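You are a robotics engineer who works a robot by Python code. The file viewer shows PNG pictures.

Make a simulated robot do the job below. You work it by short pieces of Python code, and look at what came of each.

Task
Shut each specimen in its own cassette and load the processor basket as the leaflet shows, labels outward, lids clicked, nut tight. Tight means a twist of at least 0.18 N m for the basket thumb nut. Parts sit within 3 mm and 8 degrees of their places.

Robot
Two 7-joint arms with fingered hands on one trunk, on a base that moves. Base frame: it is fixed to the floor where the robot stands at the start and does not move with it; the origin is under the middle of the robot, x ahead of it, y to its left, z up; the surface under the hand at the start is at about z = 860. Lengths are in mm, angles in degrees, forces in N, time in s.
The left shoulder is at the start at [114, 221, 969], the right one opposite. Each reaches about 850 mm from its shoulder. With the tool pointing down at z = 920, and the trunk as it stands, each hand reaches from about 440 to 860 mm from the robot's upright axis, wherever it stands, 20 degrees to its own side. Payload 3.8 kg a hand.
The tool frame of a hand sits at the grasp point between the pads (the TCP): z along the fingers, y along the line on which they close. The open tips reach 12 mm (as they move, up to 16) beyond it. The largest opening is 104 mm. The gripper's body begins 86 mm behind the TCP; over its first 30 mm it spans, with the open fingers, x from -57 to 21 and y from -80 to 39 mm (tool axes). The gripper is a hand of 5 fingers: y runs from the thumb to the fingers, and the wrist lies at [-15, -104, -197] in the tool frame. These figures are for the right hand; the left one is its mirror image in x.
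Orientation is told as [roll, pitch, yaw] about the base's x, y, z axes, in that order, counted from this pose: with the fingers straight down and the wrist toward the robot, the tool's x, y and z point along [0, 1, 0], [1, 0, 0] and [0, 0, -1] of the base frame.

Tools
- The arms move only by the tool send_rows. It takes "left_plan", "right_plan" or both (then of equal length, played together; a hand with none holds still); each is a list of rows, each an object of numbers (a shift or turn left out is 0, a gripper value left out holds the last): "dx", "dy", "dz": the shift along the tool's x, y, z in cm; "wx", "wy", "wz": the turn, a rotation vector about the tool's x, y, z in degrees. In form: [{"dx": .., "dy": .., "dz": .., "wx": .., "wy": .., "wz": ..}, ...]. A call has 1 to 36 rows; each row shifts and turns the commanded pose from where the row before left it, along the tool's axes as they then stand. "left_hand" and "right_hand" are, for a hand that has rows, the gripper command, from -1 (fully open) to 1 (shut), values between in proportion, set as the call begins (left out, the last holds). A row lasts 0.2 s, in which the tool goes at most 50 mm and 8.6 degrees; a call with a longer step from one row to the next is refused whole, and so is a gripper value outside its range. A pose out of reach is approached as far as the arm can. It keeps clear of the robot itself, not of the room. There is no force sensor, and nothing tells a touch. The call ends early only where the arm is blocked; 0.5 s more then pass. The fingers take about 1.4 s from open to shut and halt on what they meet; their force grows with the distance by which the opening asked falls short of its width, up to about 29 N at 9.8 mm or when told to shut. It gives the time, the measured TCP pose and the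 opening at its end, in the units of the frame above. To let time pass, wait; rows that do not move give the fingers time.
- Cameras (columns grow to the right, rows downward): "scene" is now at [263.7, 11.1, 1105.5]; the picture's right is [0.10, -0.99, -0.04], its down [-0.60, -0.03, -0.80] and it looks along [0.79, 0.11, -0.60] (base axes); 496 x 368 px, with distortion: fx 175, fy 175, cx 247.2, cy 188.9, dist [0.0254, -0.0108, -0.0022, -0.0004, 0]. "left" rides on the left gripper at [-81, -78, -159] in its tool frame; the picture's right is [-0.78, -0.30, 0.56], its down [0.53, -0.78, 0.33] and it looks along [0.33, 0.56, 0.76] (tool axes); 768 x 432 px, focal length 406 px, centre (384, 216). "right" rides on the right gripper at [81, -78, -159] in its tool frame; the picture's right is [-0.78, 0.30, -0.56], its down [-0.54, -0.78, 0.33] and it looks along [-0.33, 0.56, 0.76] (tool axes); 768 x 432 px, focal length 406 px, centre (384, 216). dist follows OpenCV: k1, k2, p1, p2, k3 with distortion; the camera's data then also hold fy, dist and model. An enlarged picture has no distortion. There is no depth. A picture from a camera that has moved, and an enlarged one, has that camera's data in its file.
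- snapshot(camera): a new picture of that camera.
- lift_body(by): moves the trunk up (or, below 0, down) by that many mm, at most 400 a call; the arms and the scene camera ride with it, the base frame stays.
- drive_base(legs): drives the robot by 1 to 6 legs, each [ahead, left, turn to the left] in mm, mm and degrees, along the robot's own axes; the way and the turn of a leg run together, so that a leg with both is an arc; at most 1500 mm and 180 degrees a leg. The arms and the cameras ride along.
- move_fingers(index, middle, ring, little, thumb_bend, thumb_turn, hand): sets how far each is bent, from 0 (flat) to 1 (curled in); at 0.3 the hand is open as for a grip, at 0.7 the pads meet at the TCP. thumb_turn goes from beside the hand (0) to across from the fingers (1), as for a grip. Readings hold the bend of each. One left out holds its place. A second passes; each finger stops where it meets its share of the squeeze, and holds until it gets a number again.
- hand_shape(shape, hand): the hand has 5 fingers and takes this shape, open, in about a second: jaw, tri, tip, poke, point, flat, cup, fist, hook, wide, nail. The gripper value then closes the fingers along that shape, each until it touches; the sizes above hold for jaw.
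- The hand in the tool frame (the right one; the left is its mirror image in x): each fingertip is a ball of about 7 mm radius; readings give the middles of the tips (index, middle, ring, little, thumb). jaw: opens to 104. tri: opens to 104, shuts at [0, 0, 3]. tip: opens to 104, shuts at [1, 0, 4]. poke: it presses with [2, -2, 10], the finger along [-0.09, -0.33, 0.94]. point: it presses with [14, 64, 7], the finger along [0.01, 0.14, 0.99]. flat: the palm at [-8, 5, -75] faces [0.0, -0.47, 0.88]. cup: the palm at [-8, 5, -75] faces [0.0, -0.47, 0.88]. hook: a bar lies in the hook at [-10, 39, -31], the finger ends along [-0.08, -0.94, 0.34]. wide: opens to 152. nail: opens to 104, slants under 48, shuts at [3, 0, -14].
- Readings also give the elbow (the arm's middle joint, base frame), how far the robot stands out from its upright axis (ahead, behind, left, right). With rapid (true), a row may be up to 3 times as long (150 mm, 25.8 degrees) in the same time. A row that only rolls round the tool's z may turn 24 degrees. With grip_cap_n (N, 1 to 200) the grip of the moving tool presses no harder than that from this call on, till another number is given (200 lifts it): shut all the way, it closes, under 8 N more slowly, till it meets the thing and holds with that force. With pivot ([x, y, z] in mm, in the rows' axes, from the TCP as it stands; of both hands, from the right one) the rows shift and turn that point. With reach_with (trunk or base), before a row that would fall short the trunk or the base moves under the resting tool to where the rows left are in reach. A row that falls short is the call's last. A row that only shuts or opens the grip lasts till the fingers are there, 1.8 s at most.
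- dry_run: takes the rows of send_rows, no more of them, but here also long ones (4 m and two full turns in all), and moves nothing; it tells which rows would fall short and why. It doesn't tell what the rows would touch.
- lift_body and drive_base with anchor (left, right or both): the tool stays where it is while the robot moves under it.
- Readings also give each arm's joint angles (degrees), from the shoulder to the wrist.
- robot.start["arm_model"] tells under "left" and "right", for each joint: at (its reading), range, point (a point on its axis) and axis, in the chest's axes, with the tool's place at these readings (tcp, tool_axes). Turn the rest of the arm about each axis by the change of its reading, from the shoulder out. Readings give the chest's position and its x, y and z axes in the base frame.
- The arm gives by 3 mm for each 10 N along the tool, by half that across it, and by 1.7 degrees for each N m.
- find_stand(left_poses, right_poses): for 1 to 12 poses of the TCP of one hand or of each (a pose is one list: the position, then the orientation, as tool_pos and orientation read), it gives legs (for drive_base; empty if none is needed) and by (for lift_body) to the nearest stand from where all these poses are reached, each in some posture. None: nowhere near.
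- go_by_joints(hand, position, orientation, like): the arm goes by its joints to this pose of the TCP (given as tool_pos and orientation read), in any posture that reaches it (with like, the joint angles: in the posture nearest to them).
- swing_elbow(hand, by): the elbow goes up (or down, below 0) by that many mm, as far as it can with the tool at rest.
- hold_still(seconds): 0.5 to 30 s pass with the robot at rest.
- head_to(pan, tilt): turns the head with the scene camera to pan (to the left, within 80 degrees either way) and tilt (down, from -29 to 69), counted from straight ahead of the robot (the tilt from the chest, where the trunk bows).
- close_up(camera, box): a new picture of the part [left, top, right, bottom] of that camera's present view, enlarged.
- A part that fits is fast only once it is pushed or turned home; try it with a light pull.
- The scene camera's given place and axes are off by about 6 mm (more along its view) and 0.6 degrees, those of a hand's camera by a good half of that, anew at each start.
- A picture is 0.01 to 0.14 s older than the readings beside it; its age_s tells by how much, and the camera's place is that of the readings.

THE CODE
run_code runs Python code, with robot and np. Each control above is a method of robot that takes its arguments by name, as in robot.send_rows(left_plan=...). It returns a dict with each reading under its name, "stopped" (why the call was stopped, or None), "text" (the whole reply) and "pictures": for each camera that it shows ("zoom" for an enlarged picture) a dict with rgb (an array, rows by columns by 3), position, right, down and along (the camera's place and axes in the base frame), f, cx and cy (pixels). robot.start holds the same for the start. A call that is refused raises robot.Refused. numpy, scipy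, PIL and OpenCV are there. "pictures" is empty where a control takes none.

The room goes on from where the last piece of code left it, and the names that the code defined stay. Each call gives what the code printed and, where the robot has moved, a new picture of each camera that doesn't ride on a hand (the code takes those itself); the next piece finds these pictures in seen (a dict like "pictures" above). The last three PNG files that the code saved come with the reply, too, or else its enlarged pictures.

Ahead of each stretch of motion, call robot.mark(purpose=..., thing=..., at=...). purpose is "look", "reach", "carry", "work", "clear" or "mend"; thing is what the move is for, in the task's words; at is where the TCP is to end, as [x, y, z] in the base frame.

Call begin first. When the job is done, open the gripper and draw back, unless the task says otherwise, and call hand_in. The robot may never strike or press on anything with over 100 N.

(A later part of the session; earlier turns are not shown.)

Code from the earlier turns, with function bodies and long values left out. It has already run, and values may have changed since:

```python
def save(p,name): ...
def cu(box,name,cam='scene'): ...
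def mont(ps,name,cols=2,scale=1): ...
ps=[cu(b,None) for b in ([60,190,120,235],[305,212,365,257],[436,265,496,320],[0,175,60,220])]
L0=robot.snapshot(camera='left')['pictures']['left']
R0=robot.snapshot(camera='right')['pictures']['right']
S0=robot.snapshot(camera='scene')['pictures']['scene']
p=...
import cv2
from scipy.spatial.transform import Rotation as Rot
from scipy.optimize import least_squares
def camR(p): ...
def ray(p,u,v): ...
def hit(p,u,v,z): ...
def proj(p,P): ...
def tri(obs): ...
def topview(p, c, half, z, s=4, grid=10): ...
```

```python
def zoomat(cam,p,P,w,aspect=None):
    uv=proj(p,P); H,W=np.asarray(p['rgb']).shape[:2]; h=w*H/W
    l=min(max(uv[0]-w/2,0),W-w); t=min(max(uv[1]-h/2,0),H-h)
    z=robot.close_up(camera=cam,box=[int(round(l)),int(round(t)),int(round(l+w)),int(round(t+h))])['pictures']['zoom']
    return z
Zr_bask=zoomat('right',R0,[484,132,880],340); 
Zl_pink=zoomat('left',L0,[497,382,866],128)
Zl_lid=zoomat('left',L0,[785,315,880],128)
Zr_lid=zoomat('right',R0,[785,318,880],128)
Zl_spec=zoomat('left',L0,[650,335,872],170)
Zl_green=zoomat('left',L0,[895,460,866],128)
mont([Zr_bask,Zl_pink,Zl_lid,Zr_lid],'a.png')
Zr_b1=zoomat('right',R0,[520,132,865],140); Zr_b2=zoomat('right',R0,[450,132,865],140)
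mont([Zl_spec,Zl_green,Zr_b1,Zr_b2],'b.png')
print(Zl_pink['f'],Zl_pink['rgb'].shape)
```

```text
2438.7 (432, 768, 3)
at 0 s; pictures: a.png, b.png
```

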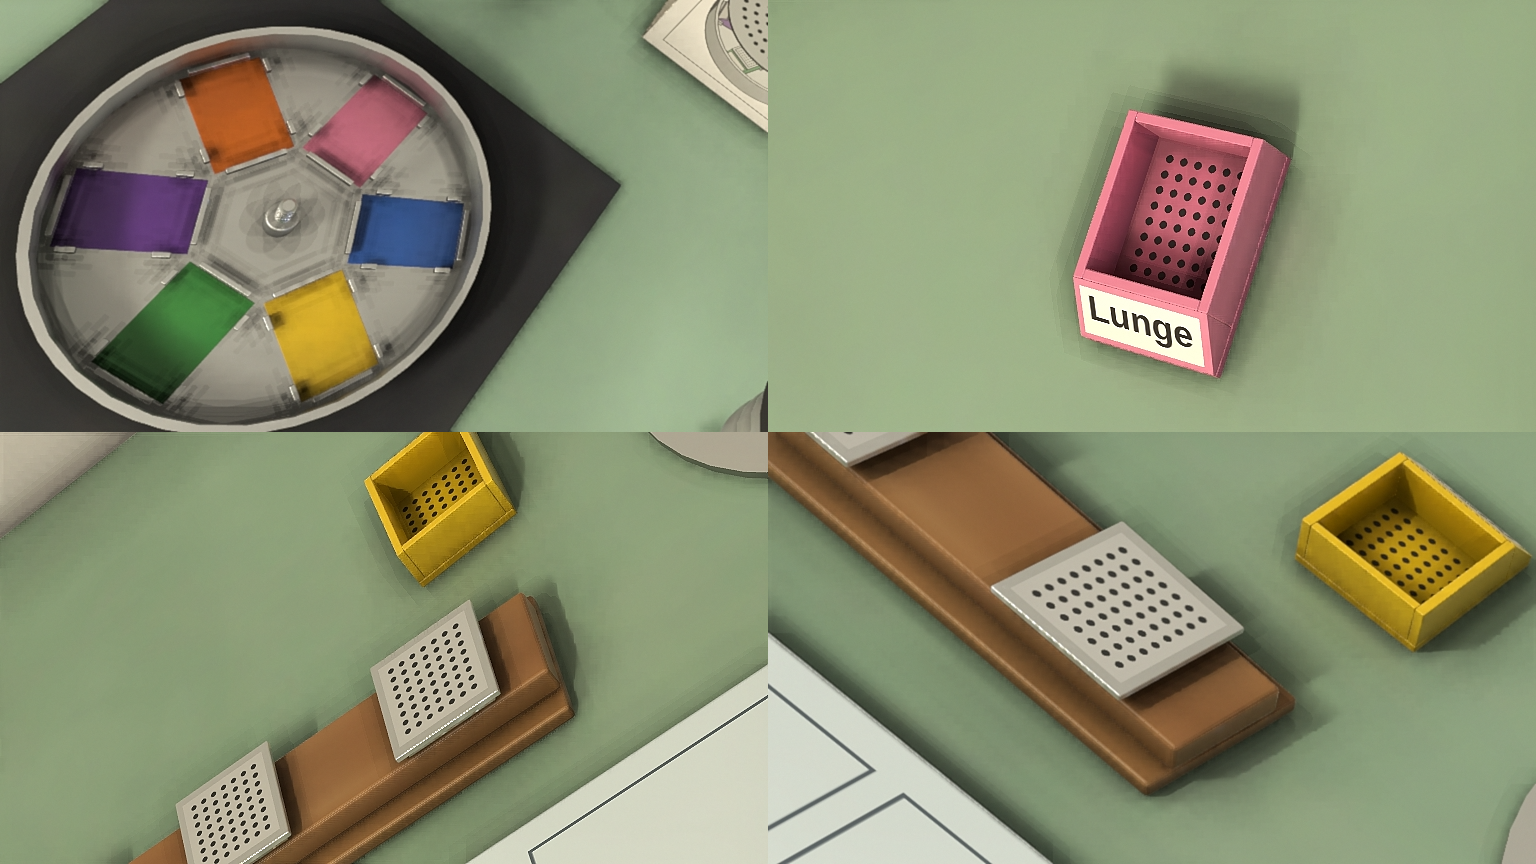

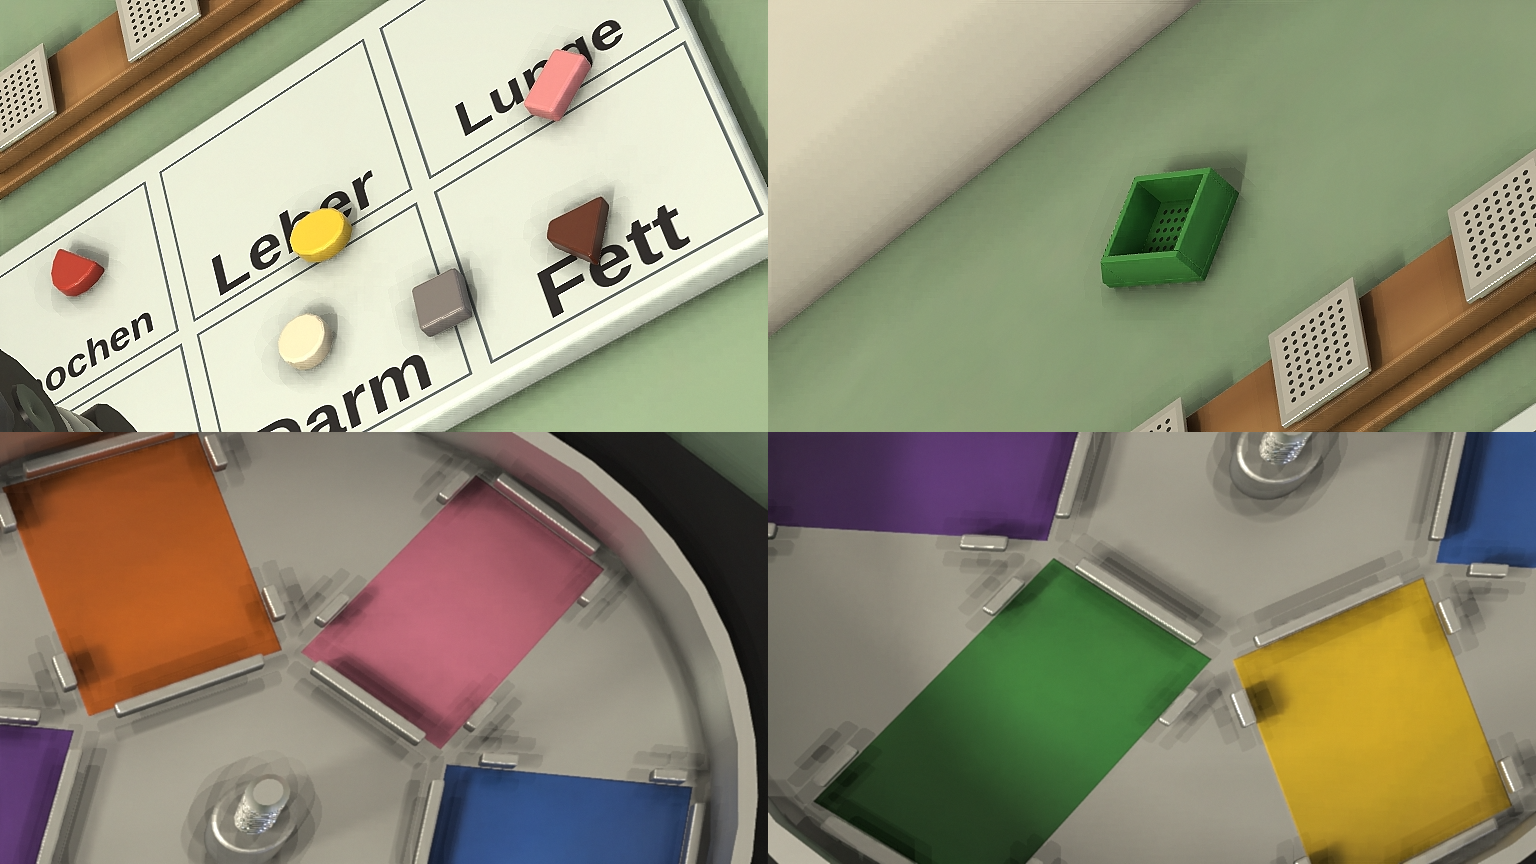

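```python
RREF=np.array([[0,1,0],[1,0,0],[0,0,-1.]]).T
def R_of(o): return Rot.from_euler('xyz',o,degrees=True).as_matrix()@RREF
def o_of(R): return Rot.from_matrix(R@RREF.T).as_euler('xyz',degrees=True)
AM=robot.start['arm_model']
def rodr(a,t):
    K=np.array([[0,-a[2],a[1]],[a[2],0,-a[0]],[-a[1],a[0],0]]); return np.eye(3)+np.sin(t)*K+(1-np.cos(t))*K@K
AMn={h:dict(at=np.array(AM[h]['at']),rng=np.array(AM[h]['range']),pt=np.array(AM[h]['point']),ax=np.array([np.array(a)/np.linalg.norm(a) for a in AM[h]['axis']]),tcp=np.array(AM[h]['tcp']),T=Rot.from_matrix(np.array(AM[h]['tool_axes']).T).as_matrix()) for h in AM}
def fk(h,q,full=False):
    m=AMn[h];R=np.eye(3);t=np.zeros(3);ps=[];axs=[]
    for i in range(7):
        ps.append(R@m['pt'][i]+t);axs.append(R@m['ax'][i])
        Ri=rodr(m['ax'][i],np.radians(q[i]-m['at'][i])); t=R@(m['pt'][i]-Ri@m['pt'][i])+t; R=R@Ri
    P=R@m['tcp']+t; T=R@m['T']
    return (P,T,np.array(ps),np.array(axs)) if full else (P,T)
def ik(h,P,R,q0,chest,it=60,center=0.05):
    cp,cR=chest; Pc=cR.T@(np.array(P,float)-cp); Rc=cR.T@R; q=np.array(q0,float); m=AMn[h]
    lo,hi=m['rng'][:,0]+2,m['rng'][:,1]-2; mid=(lo+hi)/2; half=(hi-lo)/2
    for k in range(it):
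        p,T,ps,axs=fk(h,q,True)
        e=np.r_[(Pc-p)/300,Rot.from_matrix(Rc@T.T).as_rotvec()]
        J=np.vstack([np.cross(axs,p-ps).T/300,axs.T])
        if np.linalg.norm(e)<1e-3 and k>8: break
        w=np.ones(7)
        for _ in range(2):
            Jw=J*w; Ji=Jw.T@np.linalg.inv(Jw@Jw.T+1e-3*np.eye(6))
            g=-((q-mid)/half)**5*center*(k<it-10)
            dq=w*(Ji@e+(np.eye(7)-Ji@Jw)@g)
            blk=((q>=hi)&(dq>0))|((q<=lo)&(dq<0))
            if not blk.any(): break
            w=w*~blk
        n=np.abs(dq).max()
        if n>0.3: dq*=0.3/n
        q=np.clip(q+np.degrees(dq),lo,hi)
    p,T=fk(h,q); ok=np.linalg.norm(Pc-p)<2 and np.linalg.norm(Rot.from_matrix(Rc@T.T).as_rotvec())<0.01
    return q,ok
st=robot.start
chest0=(np.array(st['chest position']),np.array(st['chest axes']).T)
def yawrange(h,P,chest,q0=None):
    q,ok=ik(h,P,R_of([0,0,0]),AMn[h]['at'] if q0 is None else q0,chest,it=150)
    if not ok: return None
    out=[]
    for s in (-1,1):
        qq=q.copy();y=0
        while abs(y)<270:
            qq,ok=ik(h,P,R_of([0,0,y+s*10]),qq,chest,it=40)
            if not ok: break
            y+=s*10
        out.append(y)
    return out,np.round(q)
for dz in (0,150,300):
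    ch=(chest0[0]+[0,0,dz],chest0[1])
    for h,P in (('left',[484,132,870]),('right',[484,132,870]),('right',[468,-100,870]),('right',[385,-260,870]),('left',[497,382,870]),('left',[515,640,870])):
        print(dz,h,P,yawrange(h,P,ch))
print('feet',hit(S0,395/3,985/3,0),hit(S0,350/3,972/3,0))
r=robot.find_stand(left_poses=[[895,460,870,0,0,0],[830,600,880,0,0,0],[484,132,870,0,0,-60],[435,140,870,0,0,-100]]); print(r['text'])
```

```text
0 left [484, 132, 870] ([-170, 60], array([  5., 140.,  36., 135.,  92., -52.,  81.]))
0 right [484, 132, 870] ([-70, 70], array([ 126.,    4.,  -85.,  101., -112.,   97.,  -85.]))
0 right [468, -100, 870] ([-270, 50], array([ 116.,   52.,  -73.,  136., -111.,   97., -100.]))
0 right [385, -260, 870] None
0 left [497, 382, 870] ([-150, 150], array([ 32.,  62.,  23., 124.,  65., -99.,  20.]))
0 left [515, 640, 870] ([-50, 150], array([ 47.,  68.,  22.,  73.,  67., -92., -24.]))
150 left [484, 132, 870] ([-170, 60], array([-22., 142.,  33., 138.,  52., -52., 109.]))
150 right [484, 132, 870] ([-70, 70], array([ 112.,    3.,  -99.,  103., -128.,   89.,  -77.]))
150 right [468, -100, 870] ([-270, 60], array([ 101.,   54.,  -91.,  139., -139.,   86.,  -93.]))
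150 right [385, -260, 870] None
150 left [497, 382, 870] ([-190, 130], array([ 12.,  41.,  24., 127.,  46., -86.,   8.]))
150 left [515, 640, 870] ([-50, 160], array([ 31.,  52.,  33.,  75.,  58., -82., -32.]))
300 left [484, 132, 870] ([-230, 90], array([ 36.,  46., -49., 125.,   8., -75.,  60.]))
300 right [484, 132, 870] ([-60, 70], array([  97.,   -1., -111.,   92., -143.,   79.,  -71.]))
300 right [468, -100, 870] ([-270, 60], array([  89.,   48., -106.,  125., -162.,   73.,  -84.]))
300 right [385, -260, 870] None
300 left [497, 382, 870] ([-190, 230], array([  5.,  29.,  17., 115.,  34., -65.,  -2.]))
300 left [515, 640, 870] ([-30, 140], array([ 31.,  42.,  31.,  62.,  54., -67., -46.]))
feet [497.32 683.63   0.  ] [507.48 776.08   0.  ]
legs: [[225.0, 225.0, 0.0]]
by: 100.0
at 0 s; pictures: scene
```

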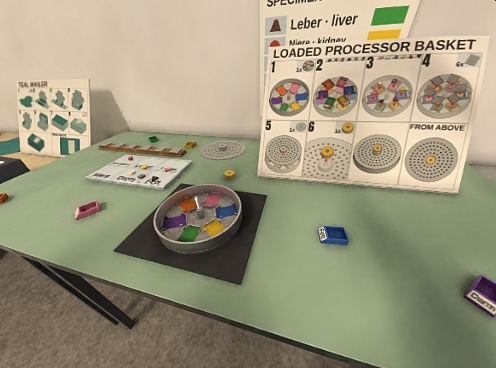

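```python
import time, pickle
def zbox(cam,box): return robot.close_up(camera=cam,box=[int(b) for b in box])['pictures']['zoom']
def mosaic(cam,box=None,zoom=4):
    W,H=(496,368) if cam=='scene' else (768,432)
    if box is None: box=[0,0,W,H]
    box=[max(0,box[0]),max(0,box[1]),min(W,box[2]),min(H,box[3])]
    tw,th=int(W/zoom),int(H/zoom)
    nx=max(1,int(np.ceil((box[2]-box[0]-6)/(tw-6))));ny=max(1,int(np.ceil((box[3]-box[1]-6)/(th-6))))
    xs=np.linspace(box[0],box[2]-tw,nx) if nx>1 else [(box[0]+box[2]-tw)/2]
    ys=np.linspace(box[1],box[3]-th,ny) if ny>1 else [(box[1]+box[3]-th)/2]
    ts=[]
    for y in ys:
        for x in xs:
            x=int(min(max(x,0),W-tw));yy=int(min(max(y,0),H-th)); ts.append(zbox(cam,[x,yy,x+tw,yy+th]))
    f=float(np.median([t['f'] for t in ts]))
    ext=np.array([[-t['cx']/t['f'],-t['cy']/t['f'],(t['rgb'].shape[1]-t['cx'])/t['f'],(t['rgb'].shape[0]-t['cy'])/t['f']] for t in ts])
    x0,y0=ext[:,0].min(),ext[:,1].min();x1,y1=ext[:,2].max(),ext[:,3].max()
    Wm,Hm=int((x1-x0)*f),int((y1-y0)*f);cx,cy=-x0*f,-y0*f
    im=np.zeros((Hm,Wm,3),np.uint8)
    for t in ts:
        s=f/t['f'];M=np.array([[s,0,cx-s*t['cx']],[0,s,cy-s*t['cy']]])
        a=np.asarray(t['rgb']).astype(np.uint8)
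        w=cv2.warpAffine(a,M,(Wm,Hm),flags=cv2.INTER_CUBIC,borderMode=cv2.BORDER_REPLICATE)
        mk=np.zeros(a.shape[:2],np.uint8);mk[2:-2,2:-2]=1
        m=cv2.warpAffine(mk,M,(Wm,Hm),flags=cv2.INTER_NEAREST)>0
        im[m]=w[m]
    t=ts[0]
    return dict(rgb=im,position=np.array(t['position']),right=np.array(t['right']),down=np.array(t['down']),along=np.array(t['along']),f=f,cx=cx,cy=cy,cam=cam)
t0=time.time()
MS0=mosaic('scene',[0,20,496,330],zoom=6); print(time.time()-t0,MS0['rgb'].shape,MS0['f'])
ML0=mosaic('left',[260,0,768,290],zoom=6); print(time.time()-t0)
MR0=mosaic('right',[0,0,460,432],zoom=6); print(time.time()-t0)
mont([MS0],'a.png',cols=1,scale=0.5)
print(robot.snapshot(camera='left')['text'])
```

```text
39.90958499908447 (1924, 3066, 3) 1062.5
67.94204902648926
100.68787813186646
taken
at 0 s; pictures: a.png
```

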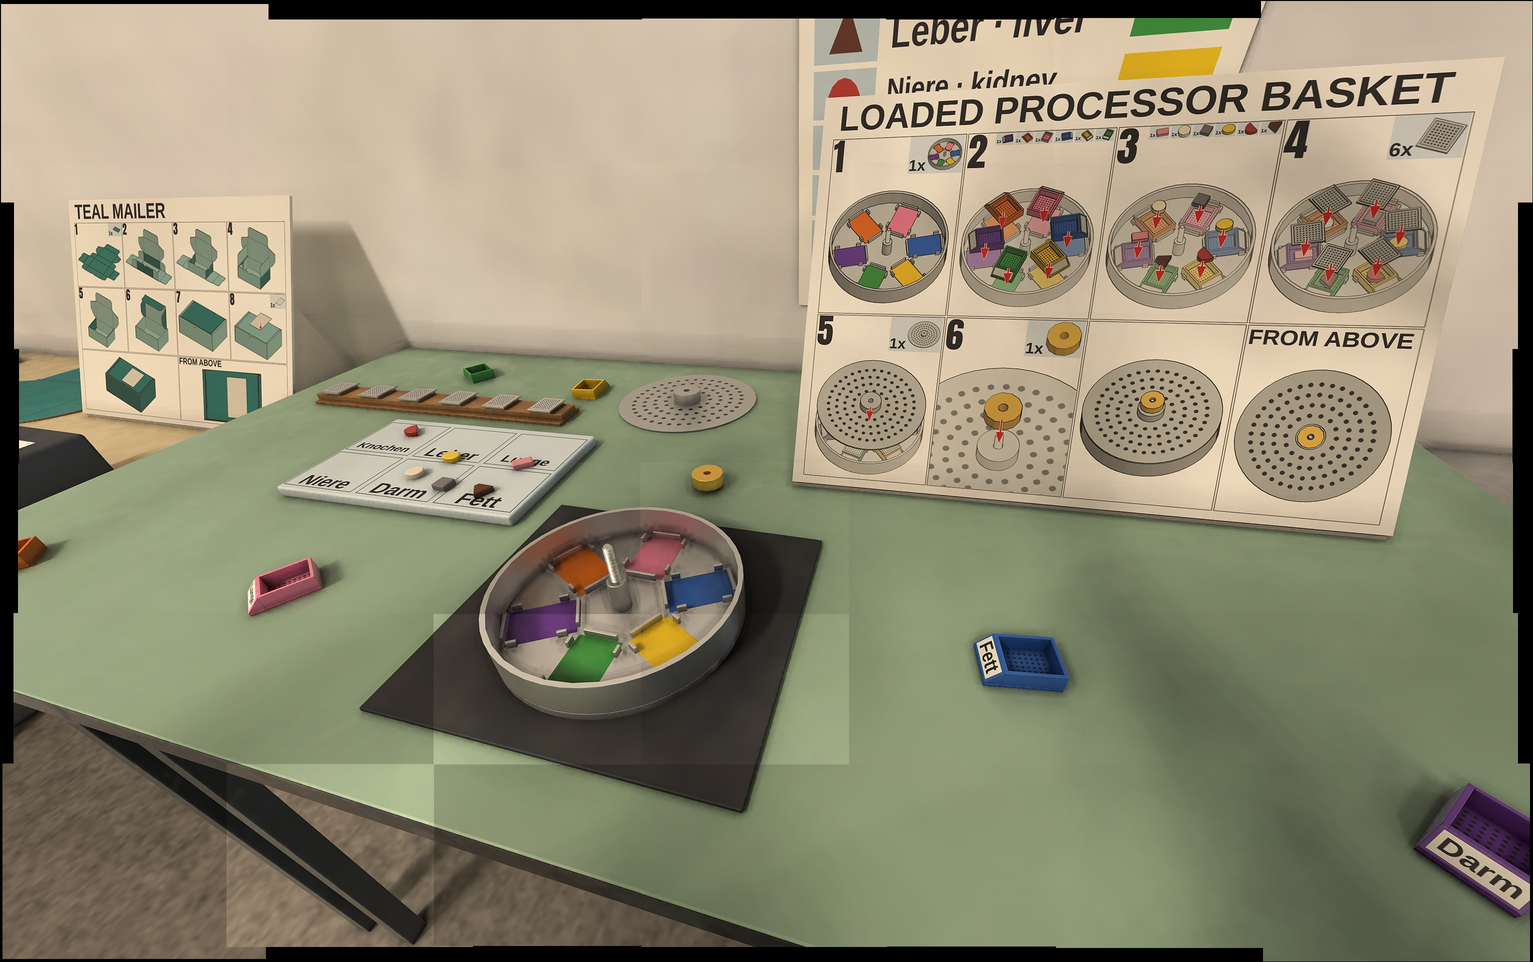

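```python
pickle.dump((MS0,ML0,MR0),open('m0.pkl','wb'))
mont([topview(p,(485,132),90,864,s=4.1) for p in (MS0,ML0,MR0)]+[topview(MR0,(790,160),110,862,s=3.35)],'a.png')
mont([topview(p,(660,350),(100,140),868,s=2.7) for p in (MS0,ML0,MR0)],'b.png')
```

```text
at 0 s; pictures: a.png, b.png
```

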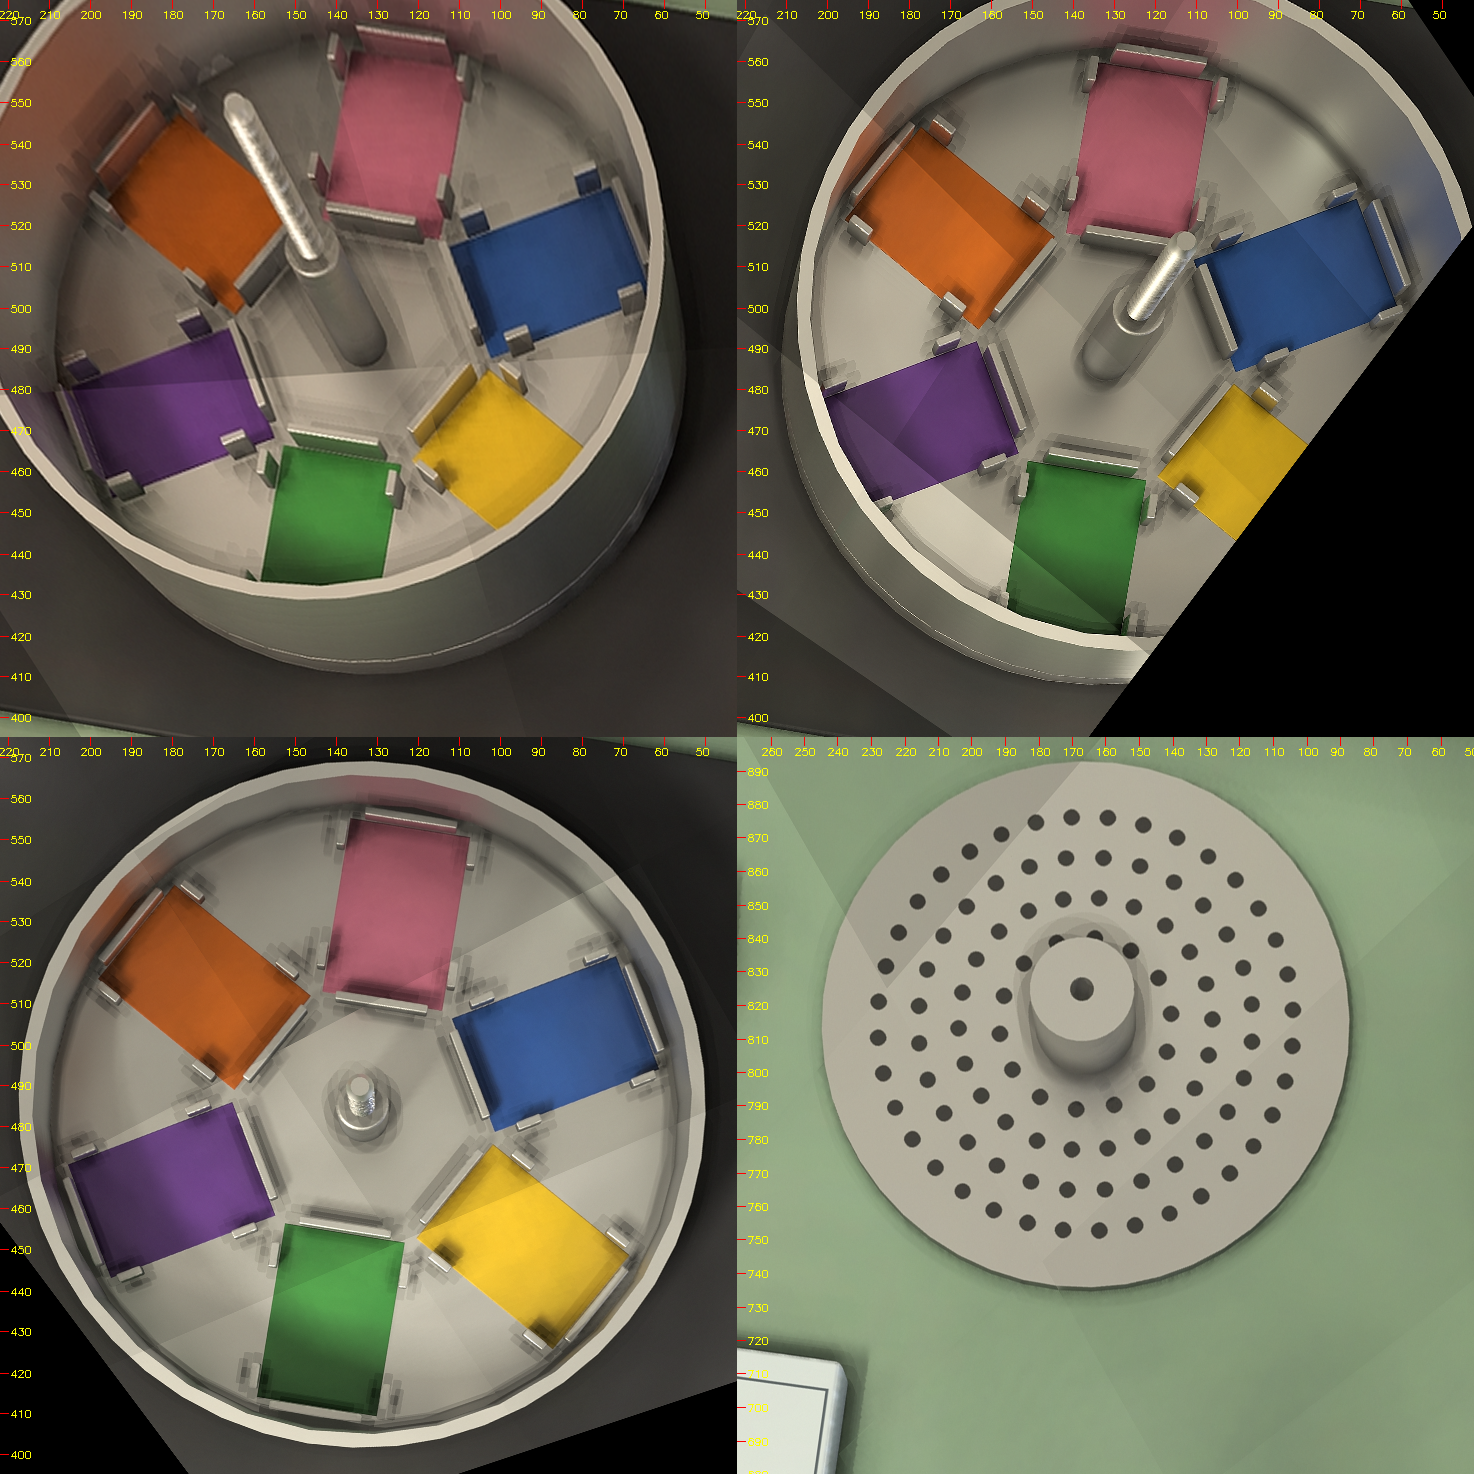

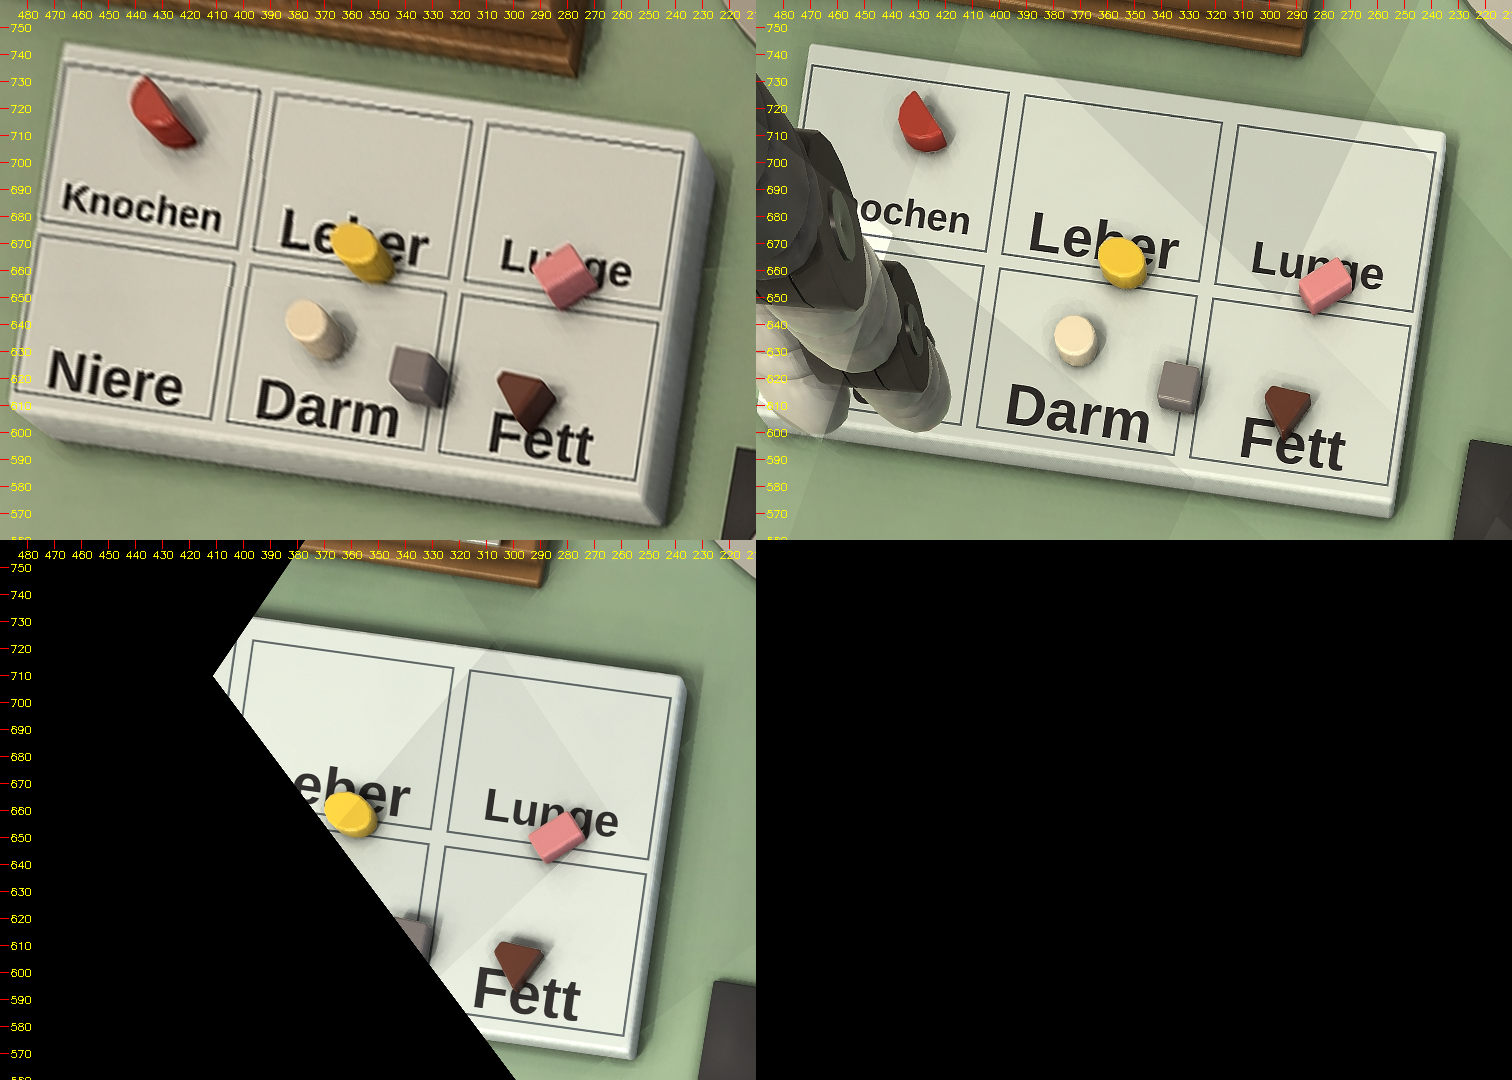

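```python
from scipy import ndimage as ndi
CAL={c:np.zeros(6) for c in ('scene','left','right')}
def cor(p,cal=None,extra=None):
    c=np.array(CAL[p['cam']] if cal is None else cal,float)
    R=camR(p); U,_,Vt=np.linalg.svd(R); R=U@Vt
    pos=np.array(p['position'],float)+R.T@c[:3]
    R=Rot.from_rotvec(np.radians(c[3:])).as_matrix()@R
    if extra is not None:
        pos=pos+extra[:3]; R=R@Rot.from_rotvec(np.radians(extra[3:])).as_matrix().T
    q=dict(p); q.update(position=pos,right=R[0],down=R[1],along=R[2]); return q
def rz(a): a=np.radians(a); return np.array([[np.cos(a),-np.sin(a),0],[np.sin(a),np.cos(a),0],[0,0,1]])
def place(segs,c,yaw): return np.asarray(segs,float)@rz(yaw).T+np.asarray(c,float)
def m_basket(v):
    cx,cy,z,yaw,r0,r1,w=v; S=[]
    for k in range(6):
        s=[[[r0+10,w/2,0],[r1-10,w/2,0]],[[r0+10,-w/2,0],[r1-10,-w/2,0]],
           [[r0,w/2-0.4,0],[r0,w/2-2.2,0]],[[r0,-w/2+0.4,0],[r0,-w/2+2.2,0]],[[r1,w/2-0.4,0],[r1,w/2-2.2,0]],[[r1,-w/2+0.4,0],[r1,-w/2+2.2,0]]]
        S.append(place(s,(cx,cy,z),yaw+60*k))
    return np.concatenate(S)
def m_board(v):
    cx,cy,z,yaw,px,py,a,b=v;S=[]
    for i in (-.5,.5):
        for j in (-1,0,1):
            c=np.array([[a/2,b/2,0],[a/2,-b/2,0],[-a/2,-b/2,0],[-a/2,b/2,0]])+[i*px,j*py,0]
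            for k in range(4):
                A,B=c[k],c[(k+1)%4]; S.append([A+(B-A)*.06,A+(B-A)*.94])
    return place(S,(cx,cy,z),yaw)
def feat_img(p,mode):
    key='_'+mode
    if key not in p:
        a=np.asarray(p['rgb']).astype(np.float32)
        if mode=='chroma': a=(a+8)/(a.sum(-1,keepdims=True)+24)*400
        elif mode=='line': a=a.mean(-1,keepdims=True)
        p[key]=a
    return p[key]
def find_edges(p,pc,segs,wmm,mode='rgb',step=2.0,thr=4,vis=None,sig=1.0):
    """p picture, pc corrected camera; returns seg index, t, uv, strength"""
    im=feat_img(p,mode);H,W=im.shape[:2];out=[]
    for k,(A,B) in enumerate(segs):
        if vis is not None and not vis[k]: continue
        Lm=np.linalg.norm(B-A);n=max(1,int(Lm/step))
        a,b=proj(pc,A),proj(pc,B)
        dep=((A+B)/2-pc['position'])@pc['along']
        if dep<20 or np.linalg.norm(b-a)<3: continue
        t=(b-a)/np.linalg.norm(b-a);nn=np.array([-t[1],t[0]]);w=max(3,int(wmm*pc['f']/dep))
        tl=max(1,min(4,int(np.linalg.norm(b-a)/n/2)))
        for s in (np.arange(n)+.5)/n:
            c=proj(pc,A+(B-A)*s)
            if not(w+6<c[0]<W-w-6 and w+6<c[1]<H-w-6): continue
            d=np.arange(-w-4,w+4.01,0.5);tt=np.arange(-tl,tl+1)
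            pts=(c+d[:,None,None]*nn+tt[None,:,None]*t).astype(np.float32)
            pr=cv2.remap(im,pts[...,0],pts[...,1],cv2.INTER_LINEAR).reshape(len(d),len(tt),-1).mean(1)
            if mode=='line': g=ndi.gaussian_filter1d(pr[:,0],2*max(sig,0.35*pc['f']/dep),order=2)*(2*max(sig,0.35*pc['f']/dep))**2
            else: g=np.linalg.norm(ndi.gaussian_filter1d(pr,2*sig,axis=0,order=1),axis=1)*2
            gg=g[8:-8]*np.exp(-0.5*(d[8:-8]/(1.2*w))**2); i=int(np.argmax(gg))+8
            if g[i]<thr or i==8 or i==len(d)-9: continue
            while 0<i<len(g)-2 and g[i+1]>g[i]: i+=1
            while 1<i and g[i-1]>g[i]: i-=1
            if i<1 or i>len(g)-2: continue
            den=g[i-1]-2*g[i]+g[i+1];o=0.5*(g[i-1]-g[i+1])/den if den<0 else 0
            out.append((k,s,*(c+(d[i]+o*0.5)*nn),g[i]))
    return np.array(out).reshape(-1,5)
def edge_res(pc,segs,E):
    k=E[:,0].astype(int);A,B=segs[k,0],segs[k,1];a,b=proj(pc,A),proj(pc,B)
    t=(b-a);t/=np.linalg.norm(t,axis=1,keepdims=True);dep=((A+(B-A)*E[:,1:2])-pc['position'])@pc['along']
    return (t[:,0]*(E[:,3]-a[:,1])-t[:,1]*(E[:,2]-a[:,0]))*dep/pc['f']
def draw(p,pc,segs,E=None,col=(0,255,255),im=None):
    if im is None: im=np.ascontiguousarray(np.asarray(p['rgb']).astype(np.uint8)).copy()
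    for A,B in segs:
        a,b=proj(pc,A)*16,proj(pc,B)*16
        if np.abs(np.r_[a,b]).max()<1e6: cv2.line(im,tuple(int(x) for x in a),tuple(int(x) for x in b),col,1,cv2.LINE_AA,4)
    if E is not None:
        for e in E: cv2.circle(im,(int(e[2]*16),int(e[3]*16)),20,(255,0,0),-1,cv2.LINE_AA,4)
    return im
# first pass, by hand-picked corners
def tv(c,h,z,s,j,i): return np.array([c[0]+h[0]-i/s,c[1]+h[1]-j/s,z])
bS=[(283,446),(401,464),(234,330),(274,437),(238,314),(449,249),(490,357),(487,371),(413,461),(323,219)]
bL=[(1028,461),(1146,480),(977,342),(1018,453),(978,328),(1194,260),(1235,372),(1234,384),(1159,477),(1066,233)]
bR=[(285,1223),(405,1243),(233,1103),(275,1215),(235,1089),(453,1019),(495,1132),(494,1145),(418,1239),(323,992)]
dS=[(487,123),(684,152),(662,310),(464,281),(636,481),(275,93),(64,63)]
dL=[(1238,125),(1436,153),(1412,312),(1215,283),(1388,485),(1025,95),(812,65)]
dR=[(470,670),(671,698),(648,859),(447,831),(624,1036),(254,640)]
obs=[]
for p,l,o in ((MS0,bS,(0,0)),(ML0,bL,(737,0)),(MR0,bR,(0,737))):
    for k,(j,i) in enumerate(l): obs.append((p,k,proj(p,tv((485,132),(90,90),864,4.1,j-o[0],i-o[1]))))
for p,l,o in ((MS0,dS,(0,0)),(ML0,dL,(756,0)),(MR0,dR,(0,540))):
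    for k,(j,i) in enumerate(l): obs.append((p,10+k,proj(p,tv((660,350),(100,140),868,2.7,j-o[0],i-o[1]))))
X0=np.array([tv((485,132),(90,90),864,4.1,j-737,i)[:2] for j,i in bL]+[tv((660,350),(100,140),868,2.7,j-756,i)[:2] for j,i in dL])
PRI={'scene':np.array([4,4,7,.4,.4,.4]),'left':np.array([2.2,2.2,3.5,.22,.22,.22]),'right':np.array([2.2,2.2,3.5,.22,.22,.22])}
cams=['scene','left','right']
def f(x):
    cal={c:x[6*i:6*i+6] for i,c in enumerate(cams)};X=np.c_[x[20:].reshape(-1,2),[x[18]]*10+[x[19]]*7]
    pcs={p['cam']:cor(p,cal[p['cam']]) for p in (MS0,ML0,MR0)}
    r=[(proj(pcs[p['cam']],X[k])-uv)/p['f']*450/0.25 for p,k,uv in obs]
    return np.r_[np.concatenate(r),np.concatenate([cal[c]/PRI[c] for c in cams])]
s=least_squares(f,np.r_[np.zeros(18),864,868,X0.ravel()])
print(s.x[:18].reshape(3,6),s.x[18:20],np.std(s.fun[:-18])*.25); X=s.x[20:].reshape(-1,2);print(X)
for i,c in enumerate(cams): CAL[c]=s.x[6*i:6*i+6].copy()
zb0,zd0=s.x[18:20]
```

```text
[[ 0.58 -0.81 -9.43 -0.06 -0.01  0.17]
 [-0.13  0.45 -3.83 -0.01  0.16  0.1 ]
 [-0.84 -0.97  5.57 -0.02 -0.09 -0.2 ]] [869.09 870.95] 0.15306338132880026
[[460.34 151.57]
 [455.75 122.85]
 [489.08 163.9 ]
 [462.37 153.9 ]
 [492.67 163.35]
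 [509.08 111.28]
 [482.13 101.22]
 [478.96 101.65]
 [456.55 119.77]
 [515.79 142.24]
 [713.01 312.03]
 [702.59 238.51]
 [643.63 247.06]
 [654.07 320.54]
 [579.06 256.07]
 [724.12 391.07]
 [735.03 470.33]]
at 0 s; pictures: none, as the robot has not moved
```

```python
mont([topview(cor(p),c,38,864,s=6.5) for p,c in ((MS0,(470,-100)),(MS0,(492,378)),(ML0,(492,378)),(MS0,(385,-255)),(ML0,(835,290)),(ML0,(885,455)))],'a.png',cols=3)
for name,ch0 in (('bowed',chest0),('upright',(np.array([0,0,999.]),np.eye(3)))):
  for dz in (150,250,350):
    ch=(ch0[0]+[0,0,dz],ch0[1]); print(name,dz,end=': ')
    for h,P in (('left',[484,132,875]),('right',[470,180,875]),('right',[500,87,875]),('right',[468,-100,875]),('right',[385,-260,875]),('left',[497,382,875]),('left',[515,640,875])):
        y=yawrange(h,P,ch); print(y[0] if y else None,end=' ')
    print()
```

```text
bowed 150: [-170, 60] [-40, 70] [-270, 70] [-270, 60] None [-190, 130] [-50, 160] 
bowed 250: [-240, 90] [-40, 80] [-110, 70] [-270, 60] None [-190, 140] [-40, 150] 
bowed 350: [-230, 100] [-30, 80] [-80, 70] [-270, 0] None [-180, 220] [-20, 130] 
upright 150: [-220, 120] [-30, 60] [-80, 60] [-270, 50] [0, 30] [-180, 210] [-20, 120] 
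upright 250: [-210, 90] [-30, 60] [-70, 60] [-270, 50] [-270, 30] [-170, 200] [-10, 110] 
upright 350: [-190, 160] [-10, 60] [-50, 60] [-270, 60] None [-100, 150] None
at 0 s; pictures: a.png
```

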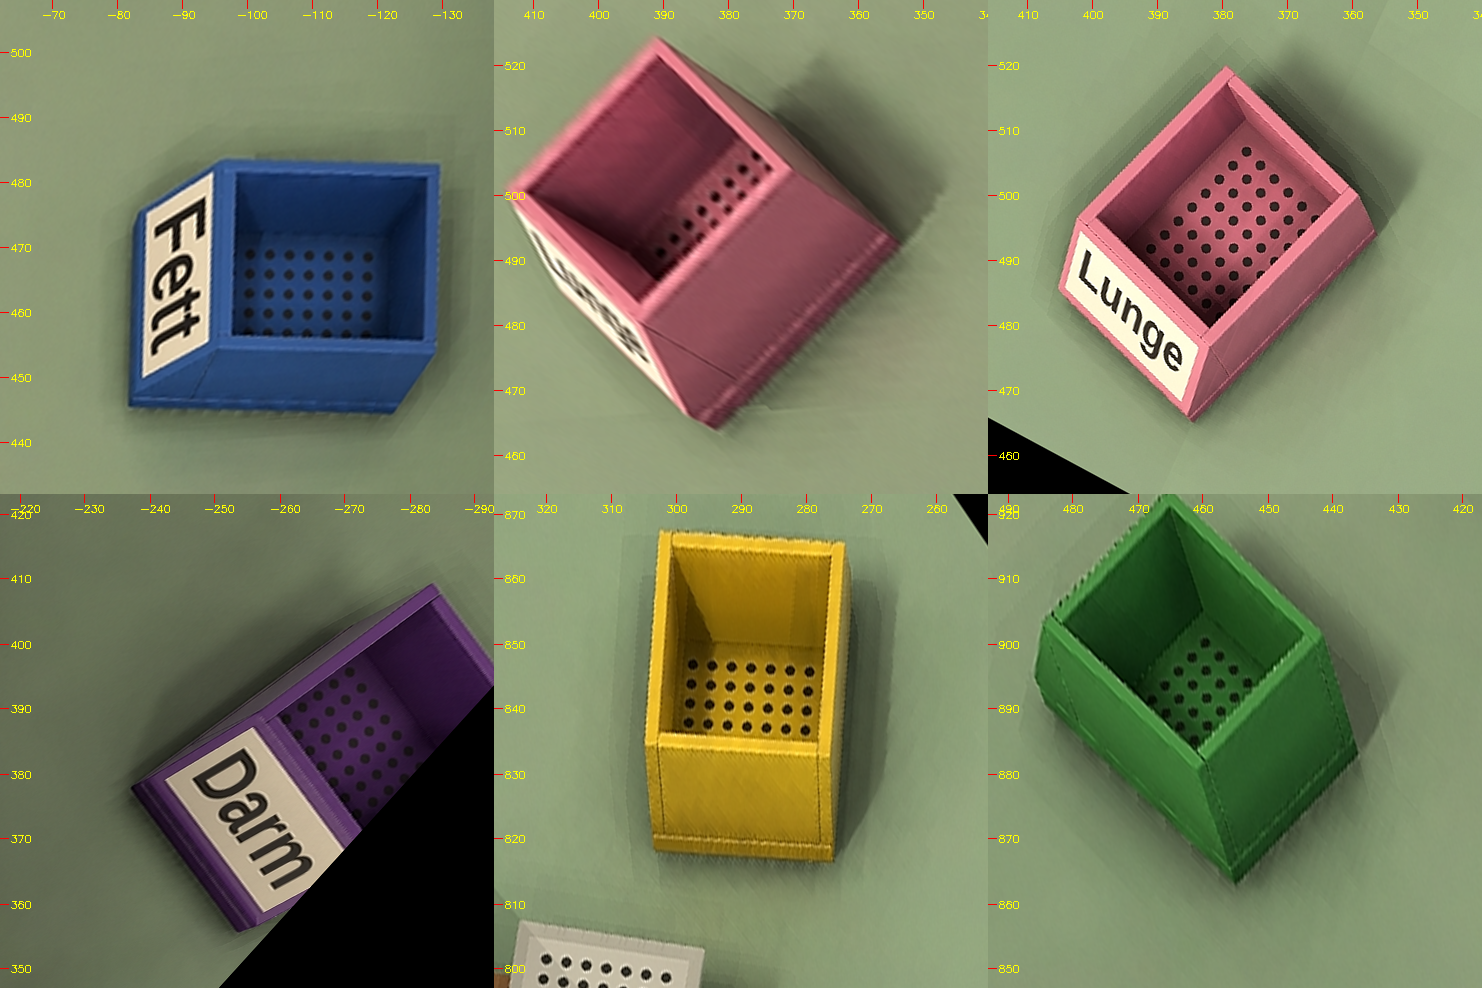

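```python
def cass_local(d):
    L,W,H,xt,xi,t,h0=d; a=L/2;b=W/2
    nU,nD,nB,nF,nL,nR=[0,0,1],[0,0,-1],[-1,0,0],[1,0,0],[0,1,0],[0,-1,0]
    nS=np.array([H-h0,0,a-xt]);nS=list(nS/np.linalg.norm(nS))
    e=[([-a,b,H],[xt,b,H],nU,nL),([-a,-b,H],[xt,-b,H],nU,nR),([-a,b,H],[-a,-b,H],nU,nB),([xt,b,H],[xt,-b,H],nU,nS),
       ([-a+t,b-t,H],[xi,b-t,H],nU,nU),([-a+t,-b+t,H],[xi,-b+t,H],nU,nU),([-a+t,b-t,H],[-a+t,-b+t,H],nU,nU),([xi,b-t,H],[xi,-b+t,H],nU,nU),
       ([-a,b,0],[a,b,0],nD,nL),([-a,-b,0],[a,-b,0],nD,nR),([-a,b,0],[-a,-b,0],nD,nB),([a,b,0],[a,-b,0],nD,nF),
       ([-a,b,0],[-a,b,H],nB,nL),([-a,-b,0],[-a,-b,H],nB,nR),([xt,b,H],[a,b,h0],nS,nL),([xt,-b,H],[a,-b,h0],nS,nR),([a,b,h0],[a,-b,h0],nS,nF)]
    S=np.array([[x[0],x[1]] for x in e],float);N=np.array([[x[2],x[3]] for x in e],float)
    dd=S[:,1]-S[:,0];u=dd/np.linalg.norm(dd,axis=1,keepdims=True);S[:,0]+=u*0.8;S[:,1]-=u*0.8
    return S,N
def visible(S,N,campos):
    v=campos-S.mean(1);v/=np.linalg.norm(v,axis=1,keepdims=True);c=np.einsum('kij,kj->ki',N,v)
    return (c.max(1)>0.12)&(np.abs(c).min(1)>0.06)
def cass_vis(d,c,yaw,campos):
    S,N=cass_local(d);vis=visible(place(S,c,yaw),N@rz(yaw).T,campos)
    v=campos-np.array(c)
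    if vis[11]: vis[16]=False
    if (rz(yaw).T@v)[0]>0: vis[3]=False
    return vis
W=dict(basket=np.array([485.7,132.3,869,-9.1,26.3,68,29]),board=np.array([660,363,871,-8.1,65,80,59.5,74.3]),
       cd=np.array([40,28,12,12.3,11,2,1.6]),zt=np.array([863.]),
       blue=np.array([459.5,-102.5,88.7]),pink=np.array([485,381,136.]),yellow=np.array([838,289,-2.]),green=np.array([884,462,47.]),purple=np.array([379,-261,127.]))
W['board'][:2]=(X[10]+X[13])/2+rz(-8.1)[:2,:2]@np.array([-32.5,80-37.15])
def model(name,W):
    if name=='basket': return m_basket(W['basket'])
    if name=='board': return m_board(W['board'])
    c=W[name];return place(cass_local(W['cd'])[0],[c[0],c[1],W['zt'][0]],c[2])
def crop(im,pc,S,m=40,size=490):
    uv=proj(pc,S.reshape(-1,3));a=uv.min(0)-m;b=uv.max(0)+m;c=(a+b)/2;h=(b-a).max()/2
    s=size/(2*h);M=np.array([[s,0,size/2-s*c[0]],[0,s,size/2-s*c[1]]]);return M,s
def show(p,pc,S,E=None,m=25,size=490,vis=None,S2=None):
    M,s=crop(None,pc,S,m,size);q=dict(pc);q.update(f=pc['f']*s,cx=pc['cx']*s+M[0,2],cy=pc['cy']*s+M[1,2]);q.pop('fy',None)
    q['rgb']=cv2.warpAffine(np.asarray(p['rgb']).astype(np.uint8),M,(size,size),flags=cv2.INTER_CUBIC if s>.7 else cv2.INTER_AREA)
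    if E is not None: E=E.copy();E[:,2:4]=E[:,2:4]*s+M[:,2]
    im=draw(q,q,S if vis is None else S[vis],E)
    if S2 is not None: im=draw(q,q,S2,col=(255,0,255),im=im)
    return im
pairs=[(MS0,'blue'),(MS0,'pink'),(ML0,'pink'),(MS0,'purple'),(MS0,'yellow'),(ML0,'yellow'),(MR0,'yellow'),(ML0,'green'),(MS0,'green')]
ims=[]
for p,n in pairs:
    pc=cor(p);c=W[n];ims.append(show(p,pc,model(n,W),vis=cass_vis(W['cd'],[c[0],c[1],863],c[2],pc['position'])))
mont(ims,'a.png',cols=3)
mont([show(p,cor(p),model(n,W)) for n in ('basket','board') for p in (MS0,ML0,MR0)],'b.png',cols=3)
```

```text
at 0 s; pictures: a.png, b.png
```

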